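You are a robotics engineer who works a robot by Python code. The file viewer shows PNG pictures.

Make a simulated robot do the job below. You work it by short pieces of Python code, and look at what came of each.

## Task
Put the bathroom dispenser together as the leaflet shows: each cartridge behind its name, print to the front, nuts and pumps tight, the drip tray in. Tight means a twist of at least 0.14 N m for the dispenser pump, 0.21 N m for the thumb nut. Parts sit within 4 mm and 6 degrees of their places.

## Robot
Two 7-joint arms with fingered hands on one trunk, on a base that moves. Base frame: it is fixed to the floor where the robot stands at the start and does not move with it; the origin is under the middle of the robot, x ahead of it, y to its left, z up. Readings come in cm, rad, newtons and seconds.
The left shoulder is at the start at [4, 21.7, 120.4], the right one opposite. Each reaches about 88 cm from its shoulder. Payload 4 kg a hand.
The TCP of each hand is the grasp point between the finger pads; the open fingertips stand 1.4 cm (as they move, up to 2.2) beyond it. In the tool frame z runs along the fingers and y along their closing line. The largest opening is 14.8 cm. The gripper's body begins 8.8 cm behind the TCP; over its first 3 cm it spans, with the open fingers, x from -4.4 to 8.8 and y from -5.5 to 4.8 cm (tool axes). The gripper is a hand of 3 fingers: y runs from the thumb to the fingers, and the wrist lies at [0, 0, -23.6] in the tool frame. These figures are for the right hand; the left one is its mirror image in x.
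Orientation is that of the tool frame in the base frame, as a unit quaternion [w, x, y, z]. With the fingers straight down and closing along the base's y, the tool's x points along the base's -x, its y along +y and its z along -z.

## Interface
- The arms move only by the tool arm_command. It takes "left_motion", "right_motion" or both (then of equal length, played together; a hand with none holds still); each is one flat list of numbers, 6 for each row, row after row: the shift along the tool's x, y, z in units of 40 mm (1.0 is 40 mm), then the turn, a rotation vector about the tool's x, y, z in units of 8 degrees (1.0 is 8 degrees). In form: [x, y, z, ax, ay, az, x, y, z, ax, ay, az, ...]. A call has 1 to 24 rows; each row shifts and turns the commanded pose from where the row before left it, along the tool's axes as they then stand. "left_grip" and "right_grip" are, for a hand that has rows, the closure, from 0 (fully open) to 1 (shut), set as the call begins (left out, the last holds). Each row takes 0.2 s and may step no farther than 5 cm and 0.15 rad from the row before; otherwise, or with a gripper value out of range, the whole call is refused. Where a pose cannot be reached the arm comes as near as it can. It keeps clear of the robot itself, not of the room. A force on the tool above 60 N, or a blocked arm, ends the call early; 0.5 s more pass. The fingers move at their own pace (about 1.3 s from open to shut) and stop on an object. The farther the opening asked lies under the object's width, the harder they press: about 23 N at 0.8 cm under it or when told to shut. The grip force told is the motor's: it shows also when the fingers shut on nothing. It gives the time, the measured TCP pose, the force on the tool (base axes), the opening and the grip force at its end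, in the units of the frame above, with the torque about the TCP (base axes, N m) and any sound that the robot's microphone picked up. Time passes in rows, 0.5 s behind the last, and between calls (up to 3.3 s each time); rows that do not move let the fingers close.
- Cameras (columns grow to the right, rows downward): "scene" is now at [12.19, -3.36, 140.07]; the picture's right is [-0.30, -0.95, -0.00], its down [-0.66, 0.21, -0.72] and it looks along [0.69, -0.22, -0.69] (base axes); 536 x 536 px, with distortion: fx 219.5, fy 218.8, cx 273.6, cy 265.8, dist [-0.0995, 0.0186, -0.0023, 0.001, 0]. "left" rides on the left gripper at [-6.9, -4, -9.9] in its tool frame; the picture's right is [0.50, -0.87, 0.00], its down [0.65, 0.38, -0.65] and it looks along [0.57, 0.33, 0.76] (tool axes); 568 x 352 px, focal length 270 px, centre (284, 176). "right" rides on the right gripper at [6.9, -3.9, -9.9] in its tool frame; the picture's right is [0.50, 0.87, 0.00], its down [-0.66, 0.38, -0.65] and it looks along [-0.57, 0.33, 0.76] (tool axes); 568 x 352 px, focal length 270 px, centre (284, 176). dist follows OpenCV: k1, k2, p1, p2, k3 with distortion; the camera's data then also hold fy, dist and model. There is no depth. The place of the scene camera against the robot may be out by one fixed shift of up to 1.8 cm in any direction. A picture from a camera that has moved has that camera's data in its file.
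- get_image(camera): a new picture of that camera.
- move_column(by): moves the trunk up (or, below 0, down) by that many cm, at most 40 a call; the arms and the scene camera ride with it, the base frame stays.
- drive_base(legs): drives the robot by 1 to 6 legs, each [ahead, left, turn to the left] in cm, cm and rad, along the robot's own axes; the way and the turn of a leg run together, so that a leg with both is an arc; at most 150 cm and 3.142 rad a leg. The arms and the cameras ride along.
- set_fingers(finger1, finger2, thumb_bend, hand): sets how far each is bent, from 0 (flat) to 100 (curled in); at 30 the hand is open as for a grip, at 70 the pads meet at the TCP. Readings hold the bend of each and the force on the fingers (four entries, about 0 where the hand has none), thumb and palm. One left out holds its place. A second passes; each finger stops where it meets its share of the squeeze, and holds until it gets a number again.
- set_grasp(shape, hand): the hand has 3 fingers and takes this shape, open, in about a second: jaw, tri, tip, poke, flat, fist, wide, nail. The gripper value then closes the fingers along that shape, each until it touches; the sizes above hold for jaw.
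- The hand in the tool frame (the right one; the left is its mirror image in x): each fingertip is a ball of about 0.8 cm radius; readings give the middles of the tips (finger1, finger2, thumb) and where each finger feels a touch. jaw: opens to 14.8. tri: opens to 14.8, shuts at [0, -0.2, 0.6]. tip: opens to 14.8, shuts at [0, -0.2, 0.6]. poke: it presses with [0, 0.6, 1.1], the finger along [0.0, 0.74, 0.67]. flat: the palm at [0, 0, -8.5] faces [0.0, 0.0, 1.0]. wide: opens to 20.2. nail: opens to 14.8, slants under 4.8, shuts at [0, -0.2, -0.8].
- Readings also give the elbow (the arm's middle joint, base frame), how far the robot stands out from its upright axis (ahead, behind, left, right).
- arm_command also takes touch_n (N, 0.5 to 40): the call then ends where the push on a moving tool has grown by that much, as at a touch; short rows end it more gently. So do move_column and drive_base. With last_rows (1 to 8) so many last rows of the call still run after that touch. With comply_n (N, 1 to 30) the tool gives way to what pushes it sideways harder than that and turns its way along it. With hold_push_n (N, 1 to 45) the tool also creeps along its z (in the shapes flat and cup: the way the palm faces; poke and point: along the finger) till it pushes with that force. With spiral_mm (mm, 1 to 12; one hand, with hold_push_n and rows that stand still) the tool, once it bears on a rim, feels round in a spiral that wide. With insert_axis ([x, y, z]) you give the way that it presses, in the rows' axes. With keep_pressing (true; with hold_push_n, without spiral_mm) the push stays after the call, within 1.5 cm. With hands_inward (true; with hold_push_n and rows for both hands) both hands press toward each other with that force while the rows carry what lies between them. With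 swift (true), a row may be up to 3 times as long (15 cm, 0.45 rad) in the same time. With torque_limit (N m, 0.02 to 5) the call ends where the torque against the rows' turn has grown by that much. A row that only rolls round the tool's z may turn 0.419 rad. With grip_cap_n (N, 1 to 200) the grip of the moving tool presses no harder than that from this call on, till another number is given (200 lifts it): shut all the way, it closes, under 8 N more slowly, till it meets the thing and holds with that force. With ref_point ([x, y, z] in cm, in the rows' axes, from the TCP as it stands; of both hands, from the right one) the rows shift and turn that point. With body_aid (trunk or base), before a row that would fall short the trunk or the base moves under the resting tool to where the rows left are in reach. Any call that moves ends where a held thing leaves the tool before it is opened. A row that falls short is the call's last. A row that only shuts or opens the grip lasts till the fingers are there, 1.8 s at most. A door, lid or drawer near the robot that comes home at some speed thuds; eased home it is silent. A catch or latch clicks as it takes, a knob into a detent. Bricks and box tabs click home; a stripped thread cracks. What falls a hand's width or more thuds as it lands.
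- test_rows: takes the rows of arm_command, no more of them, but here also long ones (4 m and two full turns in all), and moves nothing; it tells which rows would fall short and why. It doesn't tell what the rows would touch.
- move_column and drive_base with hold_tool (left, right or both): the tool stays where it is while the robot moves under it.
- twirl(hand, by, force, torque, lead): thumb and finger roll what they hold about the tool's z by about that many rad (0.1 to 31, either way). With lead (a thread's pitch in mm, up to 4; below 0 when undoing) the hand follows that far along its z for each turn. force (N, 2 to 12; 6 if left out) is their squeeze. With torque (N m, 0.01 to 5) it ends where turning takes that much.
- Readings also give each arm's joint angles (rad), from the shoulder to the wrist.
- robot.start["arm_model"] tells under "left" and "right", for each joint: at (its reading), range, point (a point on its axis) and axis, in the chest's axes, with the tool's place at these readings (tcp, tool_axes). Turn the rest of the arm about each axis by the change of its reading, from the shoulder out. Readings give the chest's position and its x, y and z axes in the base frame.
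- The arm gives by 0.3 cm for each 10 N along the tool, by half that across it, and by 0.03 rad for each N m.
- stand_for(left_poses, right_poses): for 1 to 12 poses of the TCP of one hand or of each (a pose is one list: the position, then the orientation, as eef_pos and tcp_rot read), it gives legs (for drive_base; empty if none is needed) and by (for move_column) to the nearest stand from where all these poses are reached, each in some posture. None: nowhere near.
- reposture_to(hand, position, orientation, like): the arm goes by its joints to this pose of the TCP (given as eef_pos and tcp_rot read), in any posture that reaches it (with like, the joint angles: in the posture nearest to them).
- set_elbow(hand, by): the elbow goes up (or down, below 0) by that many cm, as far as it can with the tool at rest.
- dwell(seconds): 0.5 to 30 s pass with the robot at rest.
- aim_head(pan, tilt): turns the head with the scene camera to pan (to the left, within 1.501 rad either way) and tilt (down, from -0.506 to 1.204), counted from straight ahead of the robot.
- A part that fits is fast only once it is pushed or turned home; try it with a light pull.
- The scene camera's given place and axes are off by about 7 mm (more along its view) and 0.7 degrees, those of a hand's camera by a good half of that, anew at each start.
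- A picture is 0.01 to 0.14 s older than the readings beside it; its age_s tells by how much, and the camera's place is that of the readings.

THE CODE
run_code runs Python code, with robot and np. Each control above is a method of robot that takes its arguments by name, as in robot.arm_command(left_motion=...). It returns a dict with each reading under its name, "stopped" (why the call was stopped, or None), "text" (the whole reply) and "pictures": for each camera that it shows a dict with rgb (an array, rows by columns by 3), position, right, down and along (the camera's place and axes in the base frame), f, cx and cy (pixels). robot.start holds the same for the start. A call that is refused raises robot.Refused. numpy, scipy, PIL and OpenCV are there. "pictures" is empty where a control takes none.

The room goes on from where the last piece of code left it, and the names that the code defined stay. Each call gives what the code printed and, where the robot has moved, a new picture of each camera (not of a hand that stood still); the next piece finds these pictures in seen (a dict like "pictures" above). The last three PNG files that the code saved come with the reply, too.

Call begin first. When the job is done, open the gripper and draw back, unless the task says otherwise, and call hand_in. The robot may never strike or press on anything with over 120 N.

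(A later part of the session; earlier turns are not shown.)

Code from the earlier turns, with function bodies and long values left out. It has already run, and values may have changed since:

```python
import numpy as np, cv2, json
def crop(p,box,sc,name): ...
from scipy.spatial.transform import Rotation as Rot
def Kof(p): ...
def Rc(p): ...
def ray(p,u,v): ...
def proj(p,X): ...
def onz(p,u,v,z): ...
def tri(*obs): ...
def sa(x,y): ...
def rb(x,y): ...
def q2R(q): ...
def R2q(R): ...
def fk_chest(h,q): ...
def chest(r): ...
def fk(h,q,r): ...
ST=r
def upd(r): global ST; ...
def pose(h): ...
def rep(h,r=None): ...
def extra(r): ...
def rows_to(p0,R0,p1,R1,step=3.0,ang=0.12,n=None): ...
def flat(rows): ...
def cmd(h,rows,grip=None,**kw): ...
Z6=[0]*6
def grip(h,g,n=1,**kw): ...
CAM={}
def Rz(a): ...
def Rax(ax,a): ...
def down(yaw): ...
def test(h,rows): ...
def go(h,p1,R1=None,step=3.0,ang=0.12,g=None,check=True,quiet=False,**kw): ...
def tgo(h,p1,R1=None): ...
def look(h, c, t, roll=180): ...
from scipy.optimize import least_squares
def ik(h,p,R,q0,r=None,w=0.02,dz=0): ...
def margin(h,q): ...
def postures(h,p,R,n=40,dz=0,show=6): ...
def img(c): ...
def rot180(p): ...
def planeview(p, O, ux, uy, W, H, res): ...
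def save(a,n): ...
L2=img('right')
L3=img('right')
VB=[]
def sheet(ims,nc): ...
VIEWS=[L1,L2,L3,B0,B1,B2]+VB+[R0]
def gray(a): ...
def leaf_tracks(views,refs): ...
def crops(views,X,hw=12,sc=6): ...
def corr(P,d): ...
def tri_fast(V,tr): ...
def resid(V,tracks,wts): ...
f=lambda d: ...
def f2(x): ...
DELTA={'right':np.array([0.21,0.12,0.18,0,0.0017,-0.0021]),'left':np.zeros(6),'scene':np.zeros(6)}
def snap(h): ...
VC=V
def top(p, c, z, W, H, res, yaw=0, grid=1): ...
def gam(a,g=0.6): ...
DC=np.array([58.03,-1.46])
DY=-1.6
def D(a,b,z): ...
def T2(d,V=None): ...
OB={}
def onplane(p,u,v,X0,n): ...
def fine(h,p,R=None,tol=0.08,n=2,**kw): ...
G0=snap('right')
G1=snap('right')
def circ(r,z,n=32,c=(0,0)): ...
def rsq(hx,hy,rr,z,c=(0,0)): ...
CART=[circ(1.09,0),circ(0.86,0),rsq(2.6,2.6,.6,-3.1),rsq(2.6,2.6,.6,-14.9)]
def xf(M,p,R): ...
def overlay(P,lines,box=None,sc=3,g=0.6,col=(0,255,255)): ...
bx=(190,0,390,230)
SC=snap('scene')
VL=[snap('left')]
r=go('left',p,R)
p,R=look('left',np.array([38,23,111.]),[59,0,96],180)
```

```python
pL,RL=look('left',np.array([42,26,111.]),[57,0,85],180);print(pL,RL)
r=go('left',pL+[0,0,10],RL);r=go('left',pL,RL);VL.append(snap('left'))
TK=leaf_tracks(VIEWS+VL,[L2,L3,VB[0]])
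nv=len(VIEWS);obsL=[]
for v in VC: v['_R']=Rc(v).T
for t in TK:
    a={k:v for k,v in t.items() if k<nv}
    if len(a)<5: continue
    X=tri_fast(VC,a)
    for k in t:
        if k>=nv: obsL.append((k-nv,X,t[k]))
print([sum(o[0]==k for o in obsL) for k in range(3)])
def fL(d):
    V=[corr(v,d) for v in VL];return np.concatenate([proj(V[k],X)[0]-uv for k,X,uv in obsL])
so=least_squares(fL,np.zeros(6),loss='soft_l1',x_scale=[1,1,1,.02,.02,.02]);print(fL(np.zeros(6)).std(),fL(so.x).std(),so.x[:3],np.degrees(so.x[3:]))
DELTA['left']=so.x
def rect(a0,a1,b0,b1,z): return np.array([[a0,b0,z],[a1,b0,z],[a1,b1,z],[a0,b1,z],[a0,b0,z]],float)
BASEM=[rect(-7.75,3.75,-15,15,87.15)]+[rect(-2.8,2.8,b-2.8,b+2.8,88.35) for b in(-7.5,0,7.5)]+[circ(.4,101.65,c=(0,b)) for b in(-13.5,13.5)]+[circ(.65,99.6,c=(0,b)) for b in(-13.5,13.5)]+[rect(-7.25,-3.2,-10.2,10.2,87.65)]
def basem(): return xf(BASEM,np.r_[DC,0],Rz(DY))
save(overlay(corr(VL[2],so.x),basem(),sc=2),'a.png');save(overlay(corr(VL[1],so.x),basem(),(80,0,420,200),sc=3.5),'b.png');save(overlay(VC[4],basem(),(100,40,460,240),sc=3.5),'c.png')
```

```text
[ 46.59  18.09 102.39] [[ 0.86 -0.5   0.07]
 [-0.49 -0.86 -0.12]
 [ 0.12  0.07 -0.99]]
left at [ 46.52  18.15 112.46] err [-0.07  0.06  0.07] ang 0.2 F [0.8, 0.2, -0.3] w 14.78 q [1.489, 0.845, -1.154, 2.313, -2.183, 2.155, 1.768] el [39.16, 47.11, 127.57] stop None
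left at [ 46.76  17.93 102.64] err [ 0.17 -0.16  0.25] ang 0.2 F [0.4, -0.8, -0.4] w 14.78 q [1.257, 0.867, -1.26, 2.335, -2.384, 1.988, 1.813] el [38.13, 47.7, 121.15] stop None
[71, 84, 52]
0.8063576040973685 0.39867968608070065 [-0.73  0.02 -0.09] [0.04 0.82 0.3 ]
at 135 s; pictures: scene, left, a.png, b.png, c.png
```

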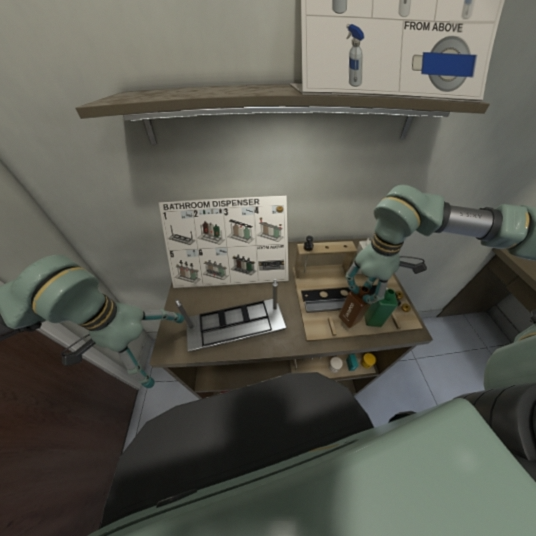

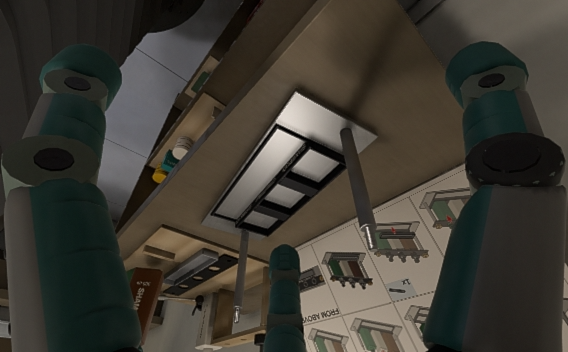

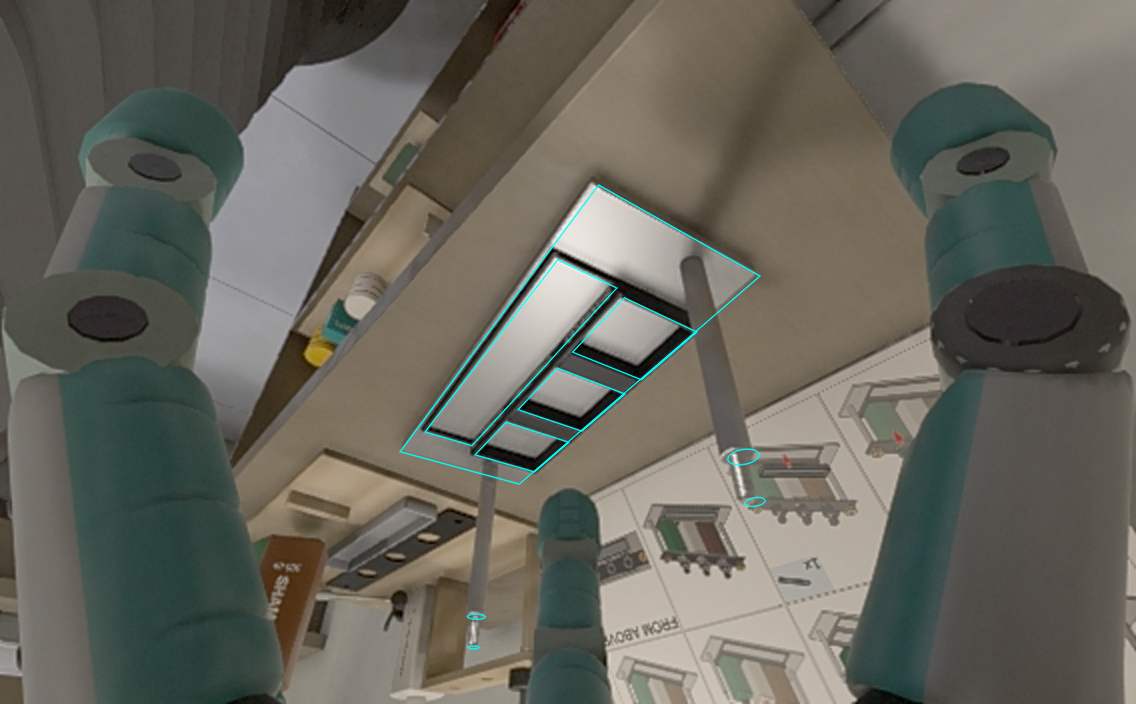

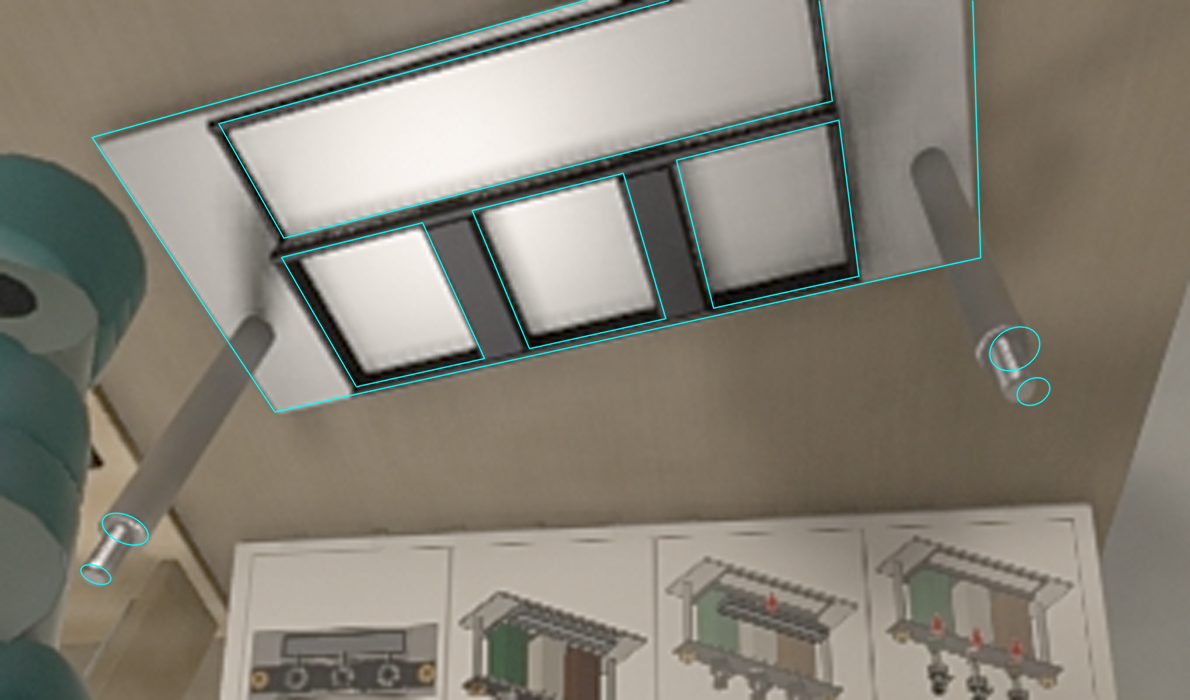

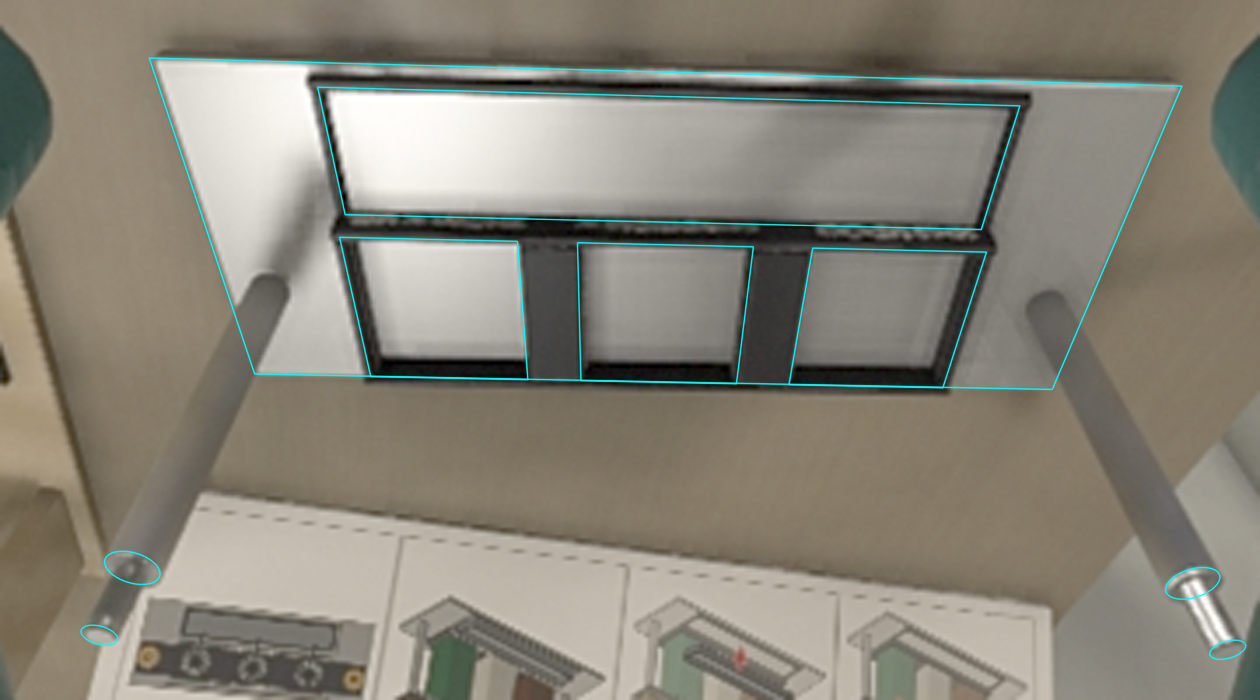

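```python
def un(x,y,box=(0,0),sc=1): return np.array([(x+.5)/sc-.5+box[0],(y+.5)/sc-.5+box[1]])
ex=[(1,D(0,13.5,101.65),un(1020,390,(80,0),3.5)),(1,D(0,13.5,99.6),un(1001,347,(80,0),3.5)),(1,D(0,-13.5,101.65),un(96,574,(80,0),3.5)),(1,D(-7.75,-15,87.15),un(93,138,(80,0),3.5)),(1,D(3.75,-15,87.15),un(276,412,(80,0),3.5)),(1,D(3.75,15,87.15),un(979,258,(80,0),3.5)),
(2,D(0,13.5,101.65),un(747,502,sc=2)),(2,D(0,13.5,99.6),un(736,456,sc=2)),(2,D(0,-13.5,101.65),un(473,647,sc=2)),(2,D(3.75,15,87.15),un(759,276,sc=2)),(2,D(-7.75,15,87.15),un(597,183,sc=2))]
obsL+=ex*8
so=least_squares(fL,np.zeros(6),loss='soft_l1',x_scale=[1,1,1,.02,.02,.02]);print(fL(so.x).std(),so.x[:3],np.degrees(so.x[3:]),fL(so.x)[-22:])
DELTA['left']=so.x
r=go('right',[45.95,-35.15,119],step=2)
r=go('right',[52,-15,119],down(65))
r=go('right',D(0,7.5,118),down(105));rep('right')
r=go('right',D(0,7.5,110),step=1.5,touch_n=5);rep('right')
PR_=snap('right');PL_=snap('left')
pc=pose('right')[0]+[0,0,.9]
save(overlay(PR_,xf(CART,pc,Rz(DY))+basem(),(160,0,420,230),4),'a.png');save(overlay(PL_,xf(CART,pc,Rz(DY))+basem(),(190,80,450,352),4),'b.png')
```

```text
0.5239869408486622 [-0.26  0.07 -0.17] [0.09 0.25 0.3 ] [ 0.93  0.08  1.32  0.27 -0.47 -0.01 -0.01  0.85 -0.1   0.19 -0.53 -0.34  0.45 -0.49  0.52  0.04 -0.41 -0.59 -1.06 -0.41 -1.58  0.74]
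right at [ 45.92 -34.99 118.79] err [-0.03  0.16 -0.21] ang 0.0 F [0.0, -1.1, 0.0] w 1.65 q [2.035, 1.206, -1.632, 2.101, -2.054, 2.265, 1.243] el [26.92, -54.53, 135.28] stop None
right at [ 52.01 -14.72 119.03] err [0.01 0.28 0.03] ang 0.3 F [0.0, -0.5, -0.2] w 1.54 q [1.908, 0.634, -1.55, 1.953, -1.93, 2.061, 1.079] el [42.69, -40.71, 139.14] stop None
right at [ 58.29   5.56 118.12] err [ 0.05 -0.48  0.12] ang 0.4 F [-0.1, 0.8, 0.2] w 1.63 q [1.899, 0.051, -1.632, 1.37, -1.883, 1.944, 0.415] el [47.48, -20.55, 140.4] stop None
right t 142.1 pos [58.29, 5.56, 118.12] q [0.0, 0.794, -0.608, 0.003] F [-0.1, 0.8, 0.2] T [-0.01, -0.03, -0.01] w 1.63 gf 18.0 ff [19.2, 14.4, 0.1, 0.0, 14.4, 0.1] stop: None
right at [ 58.08   6.33 109.96] err [-0.16  0.29 -0.04] ang 0.0 F [-0.4, 0.3, -1.0] w 1.64 q [1.754, 0.045, -1.672, 1.435, -1.958, 1.82, 0.538] el [49.07, -20.42, 135.12] stop None
right t 146.0 pos [58.08, 6.33, 109.96] q [0.0, 0.794, -0.608, 0.003] F [-0.4, 0.3, -1.0] T [-0.01, 0.01, -0.02] w 1.64 gf 17.3 ff [19.1, 14.5, 0.0, 0.1, 14.3, 0.1] stop: None
at 146 s; pictures: scene, right, a.png, b.png
```

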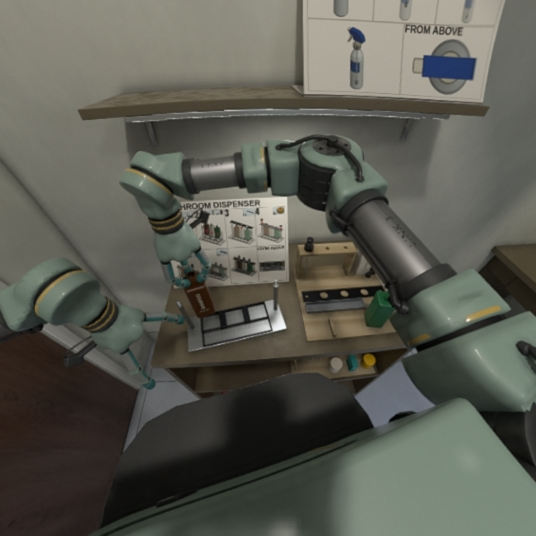

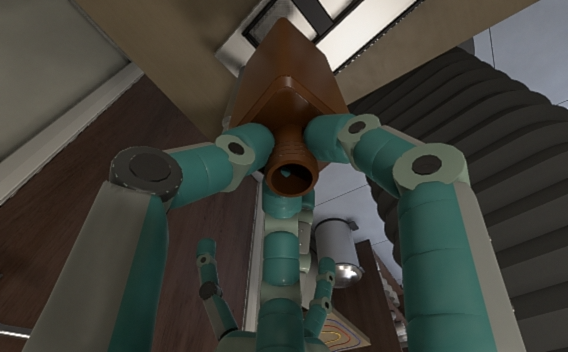

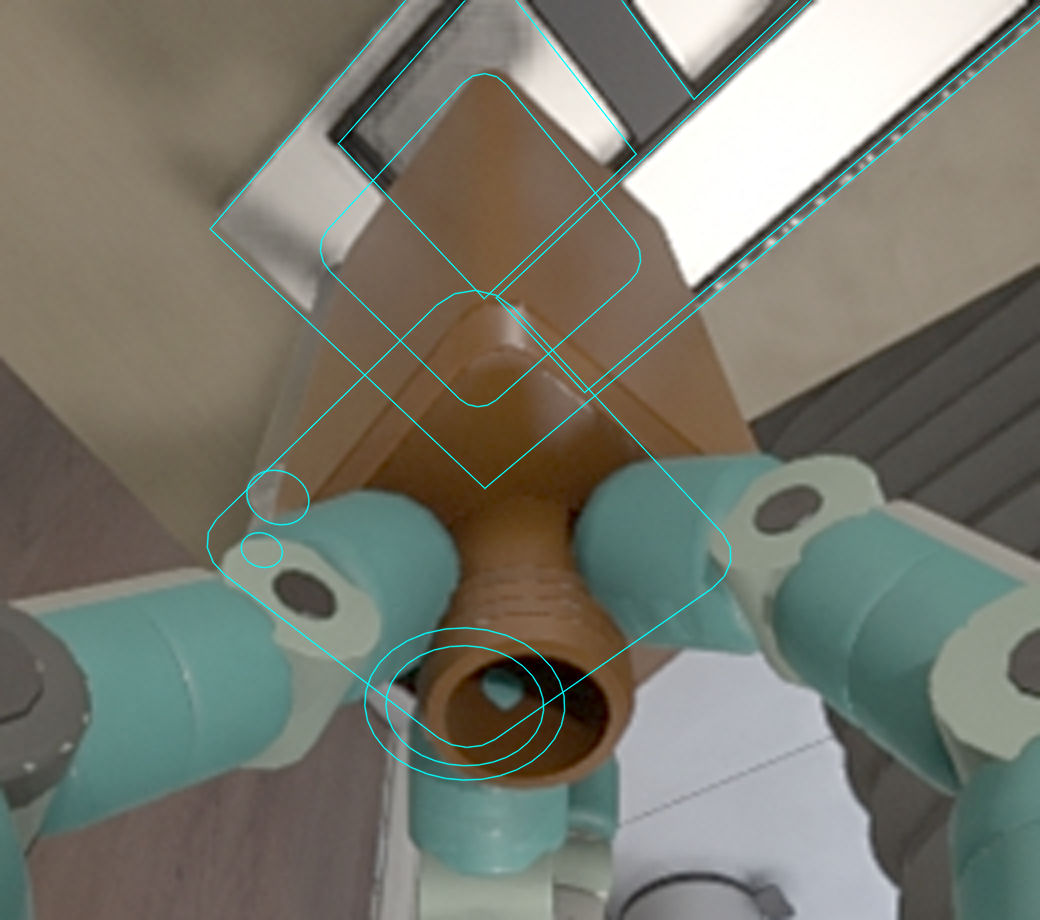

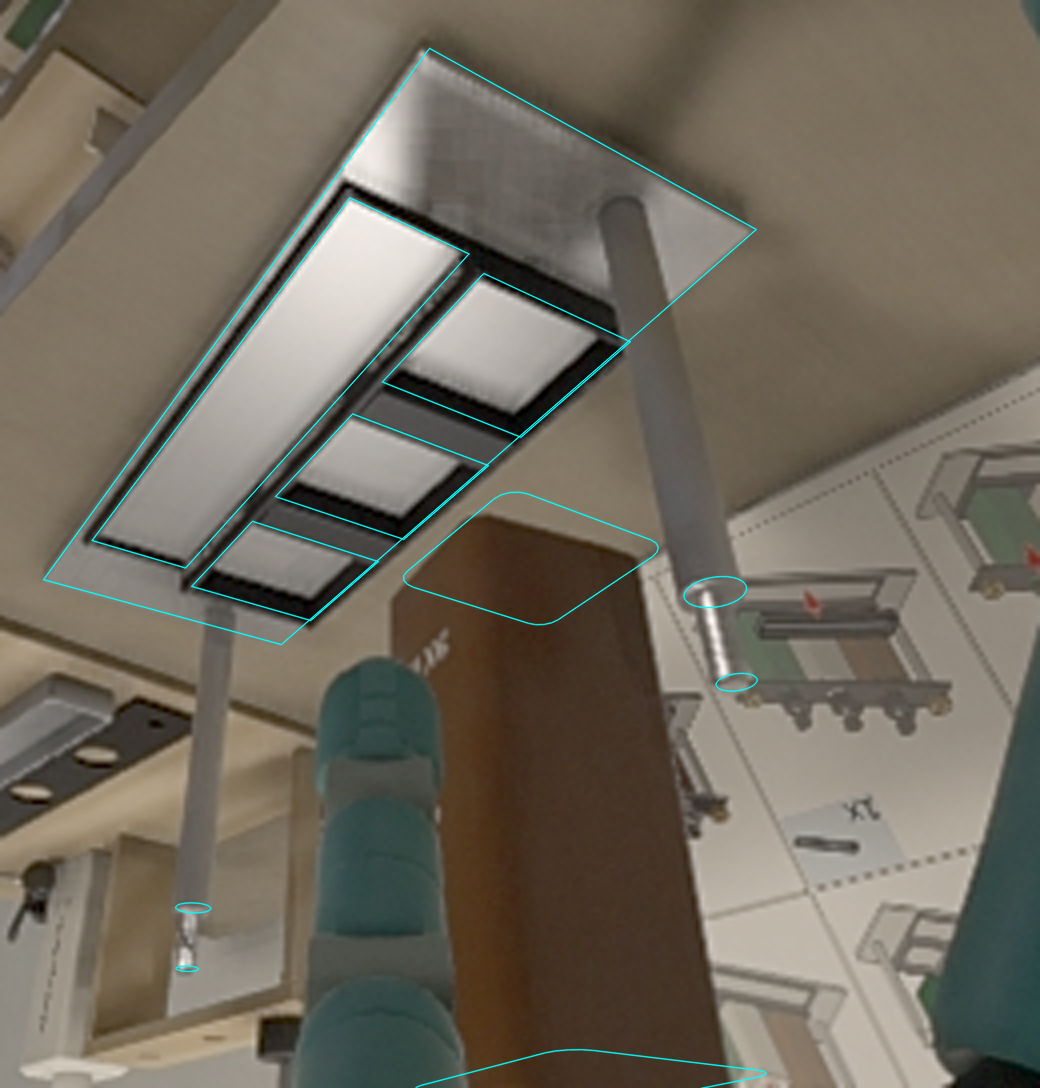

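```python
def dpoly(uv,pt):
    a=uv[:-1];b=uv[1:];ab=b-a;L=(ab**2).sum(1)+1e-12
    t=np.clip(((pt-a)*ab).sum(1)/L,0,1);q=a+ab*t[:,None];d=np.linalg.norm(pt-q,axis=1);i=d.argmin()
    return d[i]*np.sign(ab[i,0]*(pt-q[i])[1]-ab[i,1]*(pt-q[i])[0])
from scipy.spatial import ConvexHull
def curve(P,M,key):
    if isinstance(key,tuple):
        uv=proj(P,np.vstack([M[k] for k in key]));h=ConvexHull(uv).vertices;return uv[np.r_[h,h[0]]]
    return proj(P,M[key])
def fit(model,p0,R0,obs,prior=(2,2,2,.3,.3,.3),show=True):
    def f(x):
        M=xf(model,p0+x[:3],Rot.from_rotvec(x[3:]).as_matrix()@R0);o=[]
        for P,key,pts in obs:
            uv=curve(P,M,key);o+=[dpoly(uv,pt) for pt in pts]
        return np.r_[o,x/np.array(prior)*0.5]
    so=least_squares(f,np.zeros(6),loss='soft_l1',x_scale=[1,1,1,.05,.05,.05],diff_step=None)
    p=p0+so.x[:3];R=Rot.from_rotvec(so.x[3:]).as_matrix()@R0
    if show: print('fit',p,'euler zyx',Rot.from_matrix(R).as_euler('ZYX',degrees=True),'rms %.2f'%so.fun[:-6].std(),'max %.1f'%np.abs(so.fun[:-6]).max())
    return p,R
def U(pts,box,sc): return [un(x,y,box,sc) for x,y in pts]
bR=(160,0);bL=(190,80)
obs=[(PR_,(2,3),U([(497,68),(450,107),(400,170),(345,250),(310,390),(560,122),(620,180),(660,222),(690,290),(745,415)],bR,4)),
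(PR_,0,U([(425,715),(633,705),(530,787)],bR,4)),(PR_,1,U([(443,718),(610,710),(525,655),(525,772)],bR,4)),
(PL_,(2,3),U([(487,516),(560,535),(630,556),(440,555),(395,598),(392,640),(655,660),(690,870),(720,1040)],bL,4))]
pc,Rc_=fit(CART,pc,Rz(DY),obs)
save(np.hstack([overlay(PR_,xf(CART,pc,Rc_),(180,0,400,230),3),overlay(PL_,xf(CART,pc,Rc_),(230,122,410,352),3)]),'a.png')
r0=robot.get_image(camera='right');print([k for k in r0],r0.get('right_eef_pos'))
def toolof(P,h):
    # tool pose from the (corrected) camera pose
    d=DELTA[h];R=Rc(P).T@Rot.from_rotvec(d[3:]).as_matrix().T;c=P['position']-R@d[:3]
    Rt=R@CAM[h][1].T;Rt=Rot.from_matrix(Rt).as_matrix();return c-Rt@CAM[h][0],Rt
print(toolof(PR_,'right')[0],pose('right')[0])
```

```text
fit [ 57.79   5.66 111.3 ] euler zyx [ 4.9  -0.37  0.7 ] rms 0.67 max 1.8
['stopped', 'text', 'taken', 'pictures'] None
[ 58.06   6.25 109.9 ] [ 58.08   6.33 109.96]
at 146 s; pictures: a.png
```

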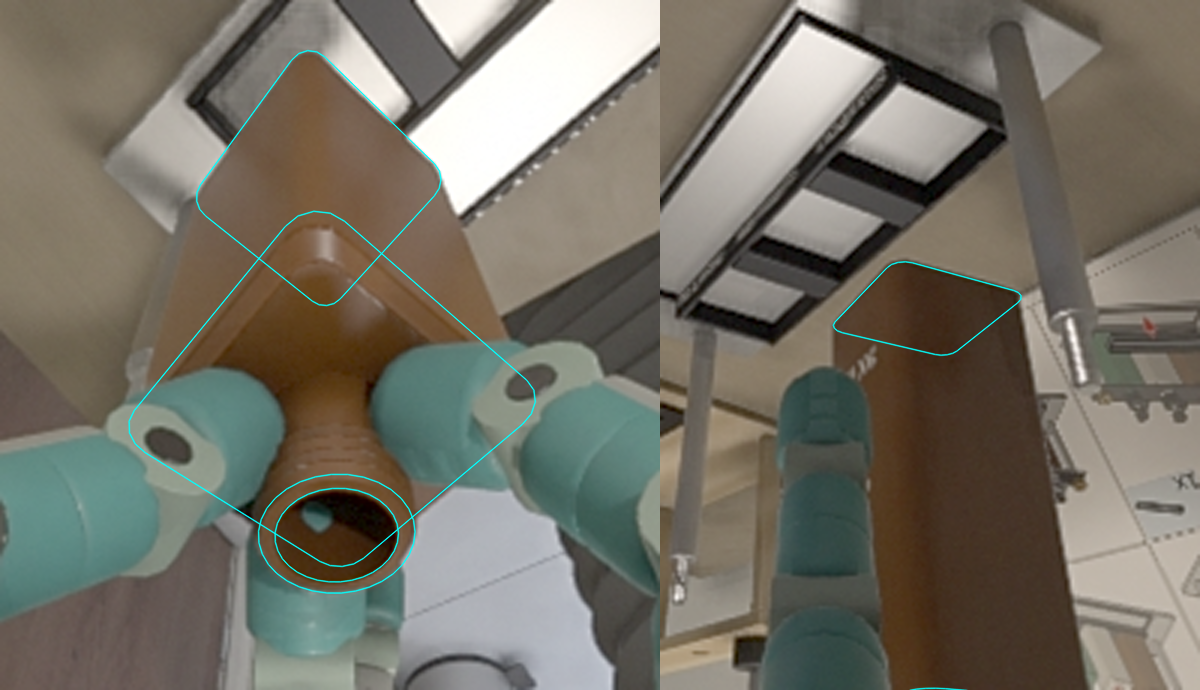

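```python
def go(h,p1,R1=None,step=3.0,ang=0.12,g=None,quiet=False,settle=3,**kw):
    p0,R0=pose(h); p1=np.array(p1,float); R1=R0 if R1 is None else R1
    rows=rows_to(p0,R0,p1,R1,step,ang)+[Z6]*settle
    for i in range(0,len(rows),24):
        r=cmd(h,rows[i:i+24],grip=g,**kw)
        if r['stopped']: break
    p,R=pose(h)
    e=np.degrees(Rot.from_matrix(R1@R.T).magnitude())
    if not quiet or r['stopped'] or np.linalg.norm(p-p1)>0.4 or e>1.5:
        print(h,'at',p,'err',p-p1,'ang %.1f'%e,'F',r[h+'_force'],'w',r[h+'_grip_width'],'q',r[h+'_joint angles'],'el',r[h+'_elbow'],'stop',r['stopped']); extra(r)
    return r
def inhand(h,po,Ro,tp=None):
    p,R=tp or pose(h);return R.T@(po-p),R.T@Ro
def toolfor(IH,po,Ro):
    R=Ro@IH[1].T;return np.array(po)-R@IH[0],R
def objpose(h,IH,tp=None):
    p,R=tp or pose(h);return p+R@IH[0],R@IH[1]
IH=inhand('right',pc,Rc_,toolof(PR_,'right'));print(IH[0])
p,R=toolfor(IH,D(0,7.5,104.0),Rz(DY))
r=go('right',p,R,step=1.5,touch_n=4);fine('right',p,R)
PR_=snap('right');PL_=snap('left')
M=xf(CART,*objpose('right',IH,toolof(PR_,'right')));print(objpose('right',IH,toolof(PR_,'right'))[0],D(0,7.5,104))
save(overlay(PR_,M+basem(),(200,0,380,120),6),'a.png');save(overlay(PL_,M+basem(),(250,100,400,240),6),'b.png')
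```

```text
[ 0.51  0.42 -1.4 ]
right at [ 58.56   6.57 102.49] err [-0.01 -0.01 -0.1 ] ang 0.5 F [-0.3, -0.1, 0.2] w 1.66 q [1.62, 0.023, -1.723, 1.391, -2.028, 1.737, 0.677] el [49.41, -19.48, 129.99] stop None
fine [ 58.66   6.74 102.69] [0.09 0.16 0.1 ]
[ 58.3    6.24 104.06] [ 58.24   6.04 104.  ]
at 153 s; pictures: scene, right, a.png, b.png
```

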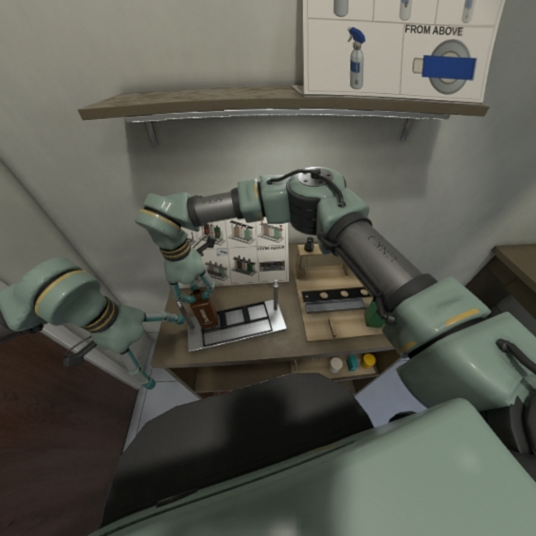

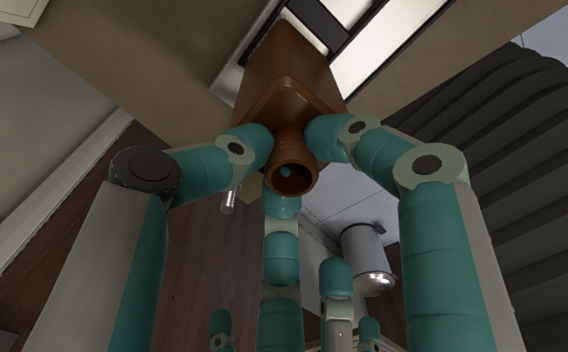

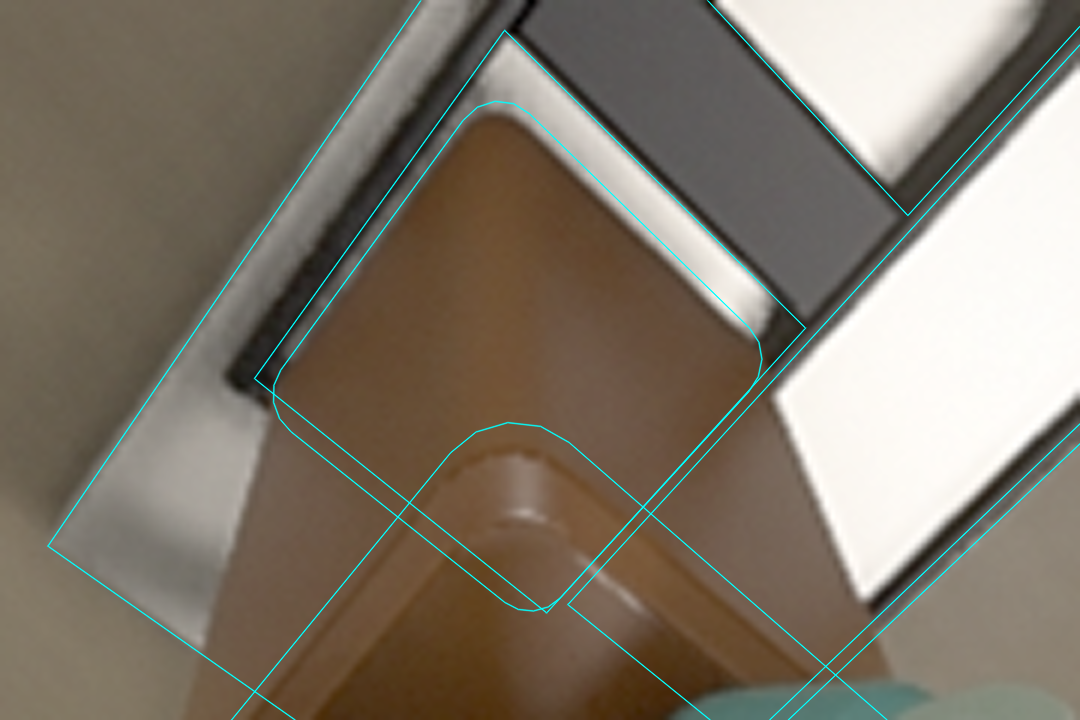

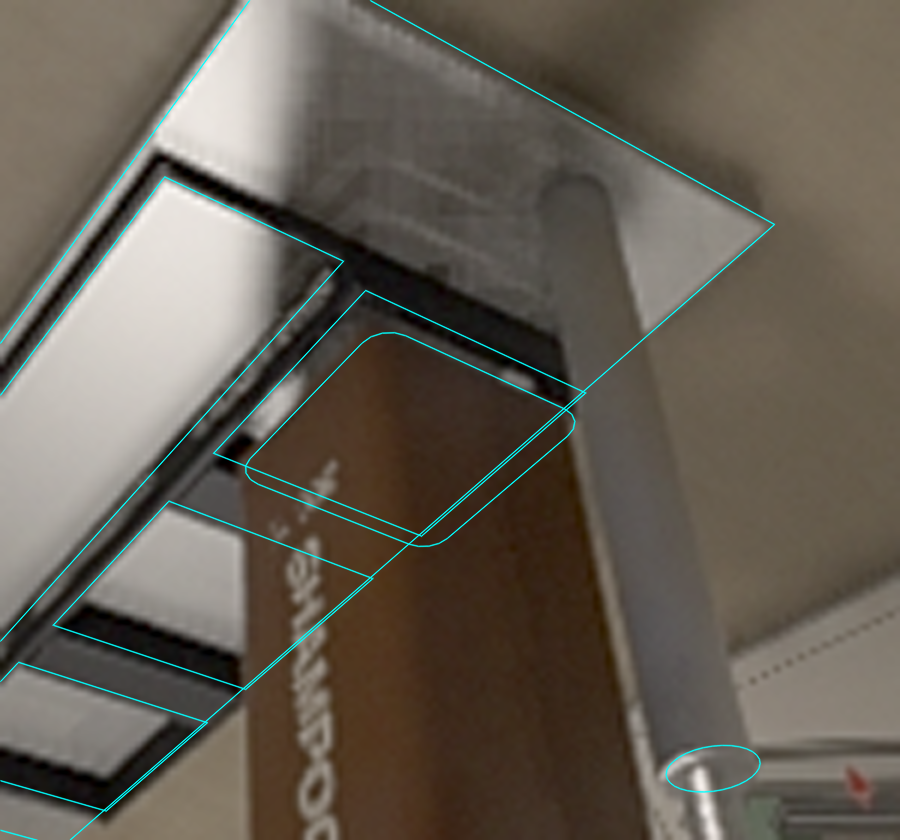

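```python
def rel(h,d,step=1.0,settle=3,**kw):
    p,R=pose(h);rows=rows_to(p,R,p+np.array(d,float),R,step)+[Z6]*settle
    r=cmd(h,rows,**kw);print(h,'at',pose(h)[0],'moved',pose(h)[0]-p,'F',r[h+'_force'],'T',r[h+'_ft_torque'],'stop',r['stopped']);extra(r);return r
r=rel('right',[-0.06,-0.28,0])
r=rel('right',[0,0,-2.6],step=0.2,touch_n=4,settle=0)
print(objpose('right',IH)[0],D(0,7.5,102.05))
PR_=snap('right');PL_=snap('left')
M=xf(CART,D(0,7.5,102.1),Rz(DY))
save(overlay(PR_,M+basem(),(200,0,380,120),6),'a.png');save(overlay(PL_,M+basem(),(250,100,400,240),6),'b.png')
```

```text
right at [ 58.55   6.5  102.76] moved [-0.11 -0.24  0.07] F [-0.1, -0.5, -0.6] T [-0.02, 0.01, -0.02] stop None
right at [ 58.42   6.55 101.05] moved [-0.13  0.05 -1.71] F [1.4, -0.6, 2.3] T [-0.04, 0.0, -0.02] stop stopped in row 11 (right hand): the force on the tool changed by as much as was asked; the commanded pose now lies on the row's line, as far along as the tool got
[ 58.08   6.01 102.46] [ 58.24   6.04 102.05]
at 157 s; pictures: scene, right, a.png, b.png
```

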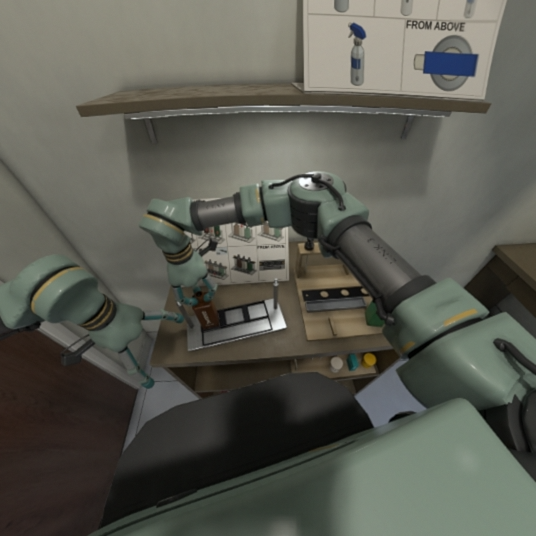

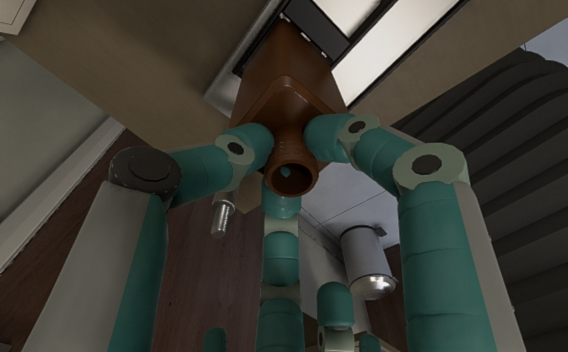

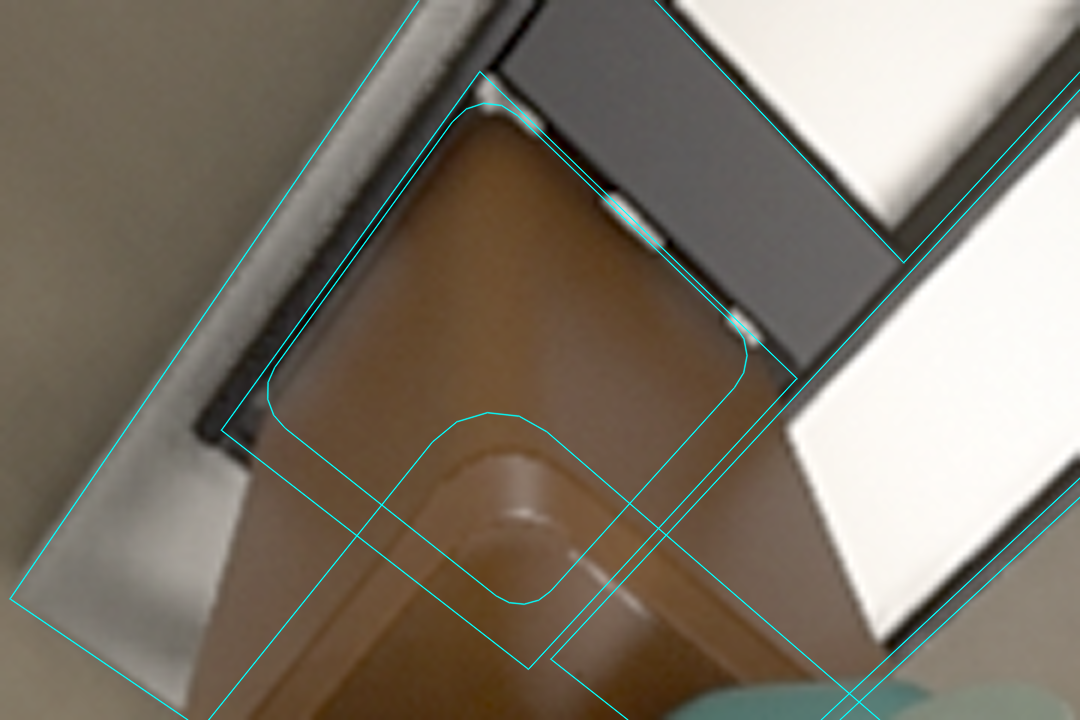

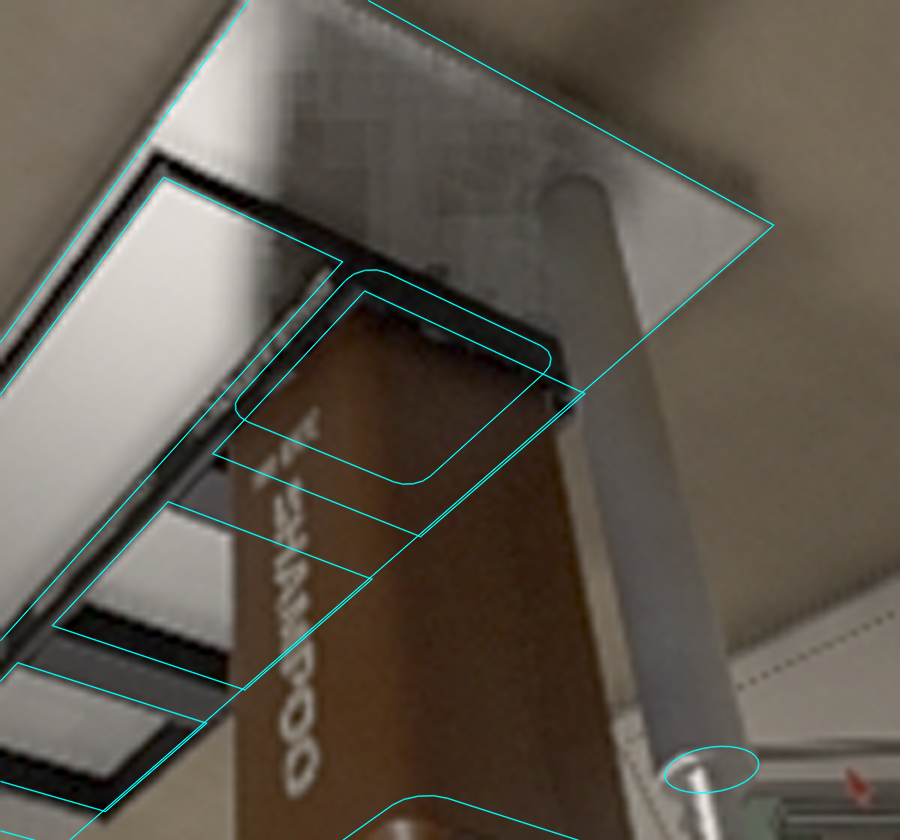

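```python
r=grip('right',0.68);rep('right')
r=rel('right',[0,0,7],step=1.5)
PR_=snap('right');PL_=snap('left')
save(np.hstack([overlay(PR_,M,(200,0,380,200),3),overlay(PL_,M,(230,120,420,320),3)]),'a.png')
r=go('right',[56,2,112],down(95),quiet=True)
r=go('right',[48,-30,112],down(83),quiet=True)
r=go('right',[44.06,-43.5,108],down(83),g=0.62)
P=snap('right');save(np.hstack([gam(top(P,OB['green'],102.15,10,10,50),.75),gam(top(P,OB['green'],99.1,10,10,50,-24),.75)]),'b.png')
```

```text
right t 158.7 pos [58.4, 6.6, 101.01] q [0.008, 0.758, -0.653, 0.005] F [-0.4, 0.1, 0.7] T [-0.03, 0.0, 0.01] w 4.88 gf 0.1 ff [0.1, 0.0, 0.0, 0.1, 0.0, 0.1] stop: None
right at [ 58.41   6.5  108.09] moved [ 0.01 -0.1   7.08] F [0.0, -0.6, 0.2] T [0.0, 0.0, 0.0] stop None
right at [ 44.03 -43.6  108.06] err [-0.03 -0.1   0.06] ang 0.2 F [-0.1, 0.4, 0.3] w 5.68 q [1.925, 1.461, -1.827, 2.103, -2.15, 1.997, 0.098] el [19.72, -57.72, 129.96] stop None
at 167 s; pictures: scene, right, a.png, b.png
```

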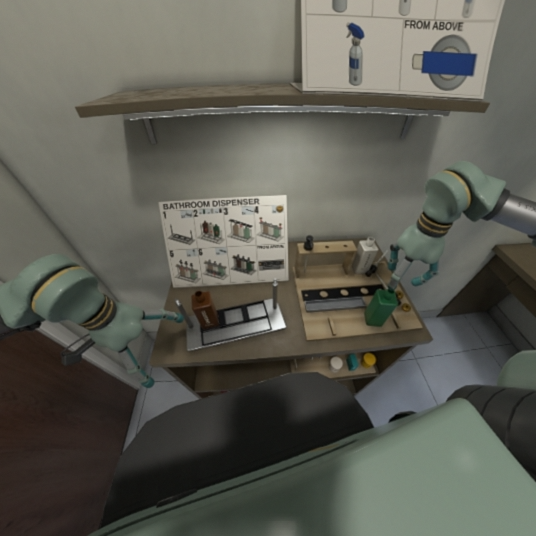

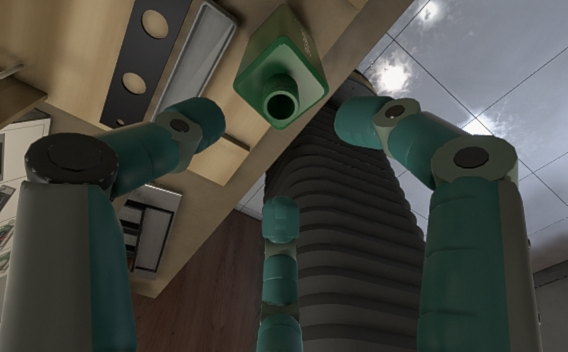

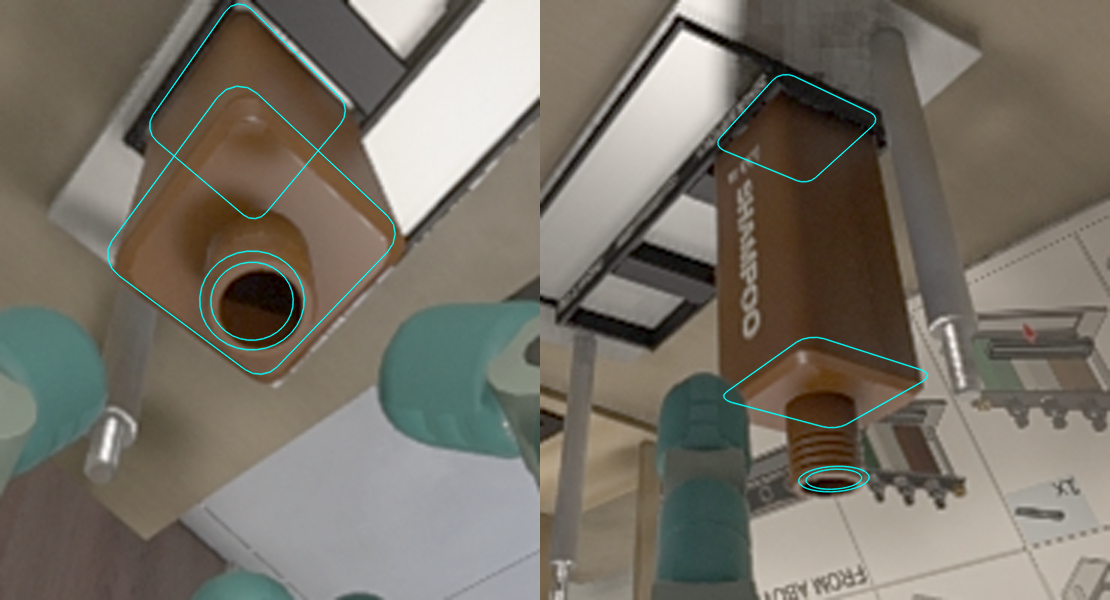

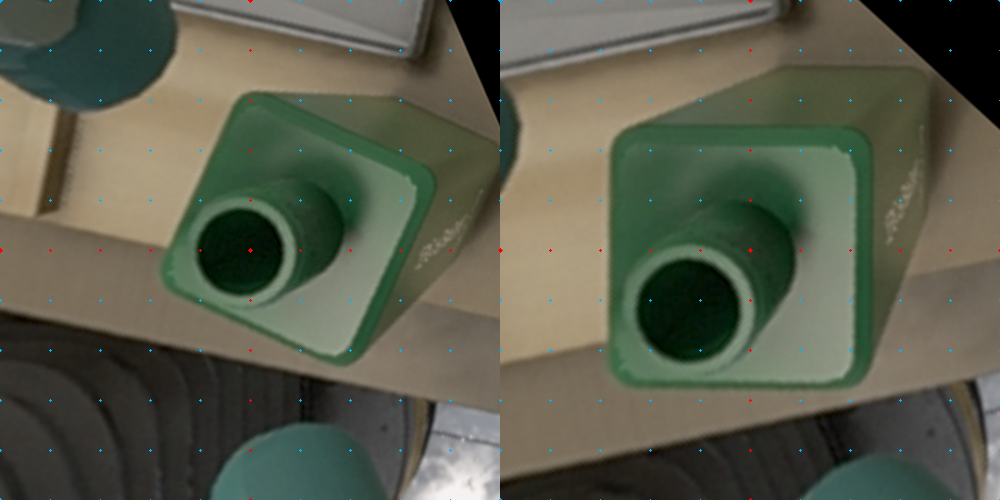

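```python
def tips(h): 
    t=np.array(ST[h+'_fingertips']);print('tips r',np.linalg.norm(t[:,:2],axis=1),'z',t[:,2],'ff',ST[h+'_finger forces'],'w',ST[h+'_grip_width'],'F',ST[h+'_force'])
r=go('right',[44.02,-43.37,101.2],down(83),step=1.5,touch_n=8)
grip('right',0.78);tips('right')
grip('right',1.0,grip_cap_n=5);tips('right')
grip('right',1.0,n=4);tips('right')
grip('right',1.0,n=4,grip_cap_n=14);tips('right')
G0=snap('right')
r=rel('right',[0,0,3],step=0.8);tips('right')
G1=snap('right')
save(np.hstack([overlay(G0,xf(CART,[44.02,-43.37,102.15],Rz(66)),bx),overlay(G1,xf(CART,[44.02,-43.37,105.15],Rz(66)),bx)]),'a.png')
```

```text
right at [ 44.29 -43.52 101.13] err [ 0.27 -0.15 -0.07] ang 0.1 F [-1.3, 0.3, 0.5] w 5.68 q [1.747, 1.454, -1.876, 2.103, -2.155, 1.738, 0.232] el [19.77, -57.46, 128.68] stop None
tips r [2.55 2.46 2.48] z [0.57 0.6  0.61] ff [0.0, 0.0, 0.1, 0.1, 0.0, 0.0] w 3.25 F [-0.3, 0.3, 0.0]
tips r [1.8  1.75 1.5 ] z [0.62 0.59 0.61] ff [5.0, 4.9, 0.1, 0.0, 5.0, 0.1] w 1.78 F [0.3, -0.3, -0.7]
tips r [1.8  1.75 1.5 ] z [0.62 0.59 0.61] ff [4.9, 5.1, 0.0, 0.1, 4.8, 0.0] w 1.82 F [-0.6, -0.4, -0.1]
tips r [1.79 1.65 1.5 ] z [0.57 0.64 0.61] ff [12.5, 11.9, 0.0, 0.0, 12.7, 0.0] w 1.81 F [0.1, 0.8, 0.0]
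right at [ 43.98 -43.38 104.17] moved [-0.32  0.15  3.04] F [-0.2, 0.1, -1.1] T [0.0, -0.01, 0.0] stop None
tips r [1.79 1.65 1.5 ] z [0.57 0.64 0.61] ff [12.6, 12.0, 0.1, 0.1, 12.6, 0.0] w 1.81 F [-0.2, 0.1, -1.1]
at 177 s; pictures: scene, right, a.png
```

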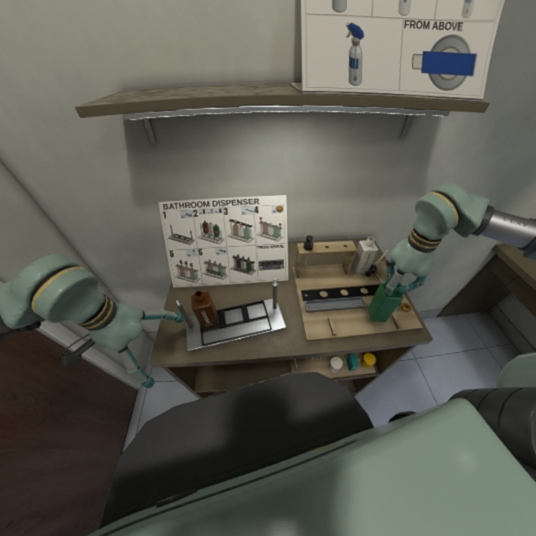

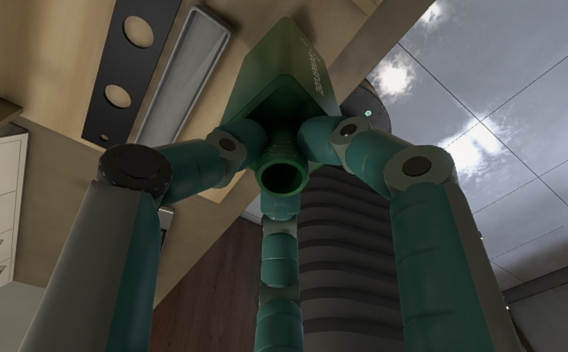

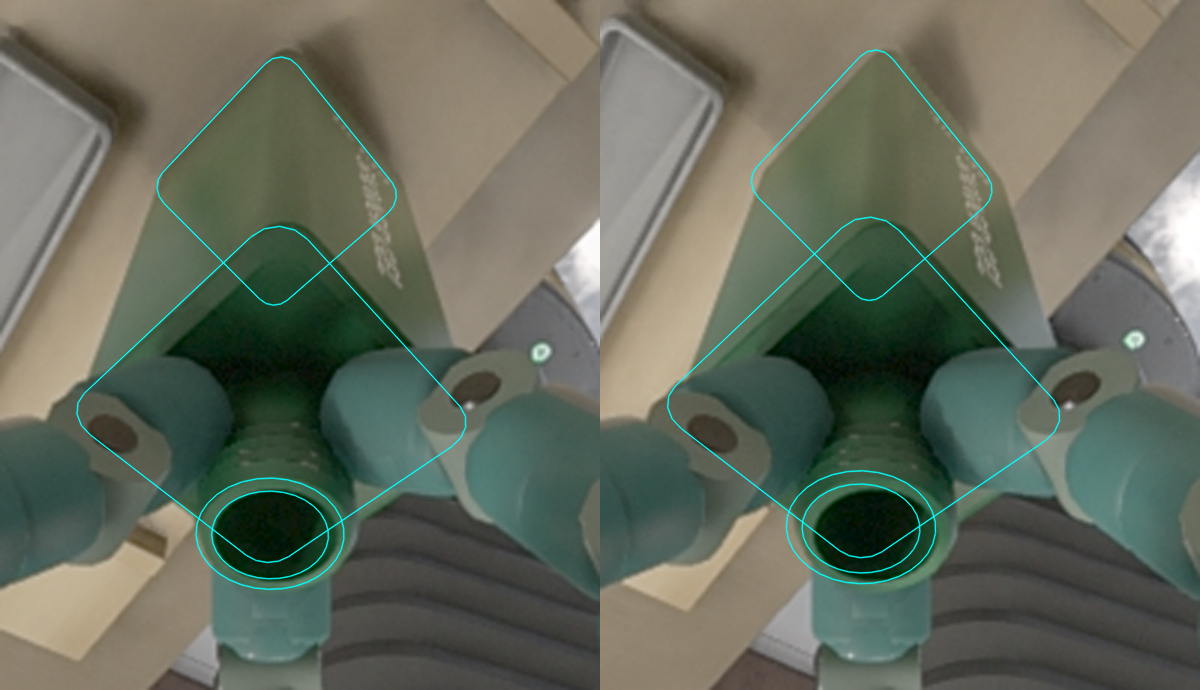

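```python
IH=inhand('right',np.array([44.02,-43.37,102.15]),Rz(66),toolof(G0,'right'));print(IH[0])
r=go('right',[44.0,-43.4,118],step=2,quiet=True)
p,R=toolfor(IH,D(0,-7.5,119),Rz(DY))
r=go('right',p,R)
p,R=toolfor(IH,D(0,-7.5,104.8),Rz(DY))
r=go('right',p,R,step=1.5,touch_n=4)
PR_=snap('right');PL_=snap('left')
pc,Rc_=objpose('right',IH,toolof(PR_,'right'));M=xf(CART,pc,Rc_);print(pc,D(0,-7.5,104.8))
save(overlay(PR_,M+basem(),(190,0,390,210),5),'a.png');save(overlay(PL_,M+basem(),(200,160,350,352),6),'b.png')
```

```text
[-0.12  0.19 -0.9 ]
right at [ 57.85  -9.41 117.99] err [ 0.1  -0.24 -0.11] ang 0.1 F [-0.3, 0.7, -0.7] w 1.81 q [1.77, 0.438, -1.424, 1.679, -2.155, 2.22, 1.787] el [46.58, -34.46, 135.68] stop None
right at [ 57.66  -8.96 103.79] err [-0.09  0.21 -0.11] ang 0.1 F [-0.4, -0.7, 0.2] w 1.82 q [1.491, 0.452, -1.475, 1.768, -2.304, 2.016, 1.941] el [47.15, -35.13, 125.95] stop None
[ 57.61  -8.76 104.79] [ 57.82  -8.96 104.8 ]
at 189 s; pictures: scene, right, a.png, b.png
```

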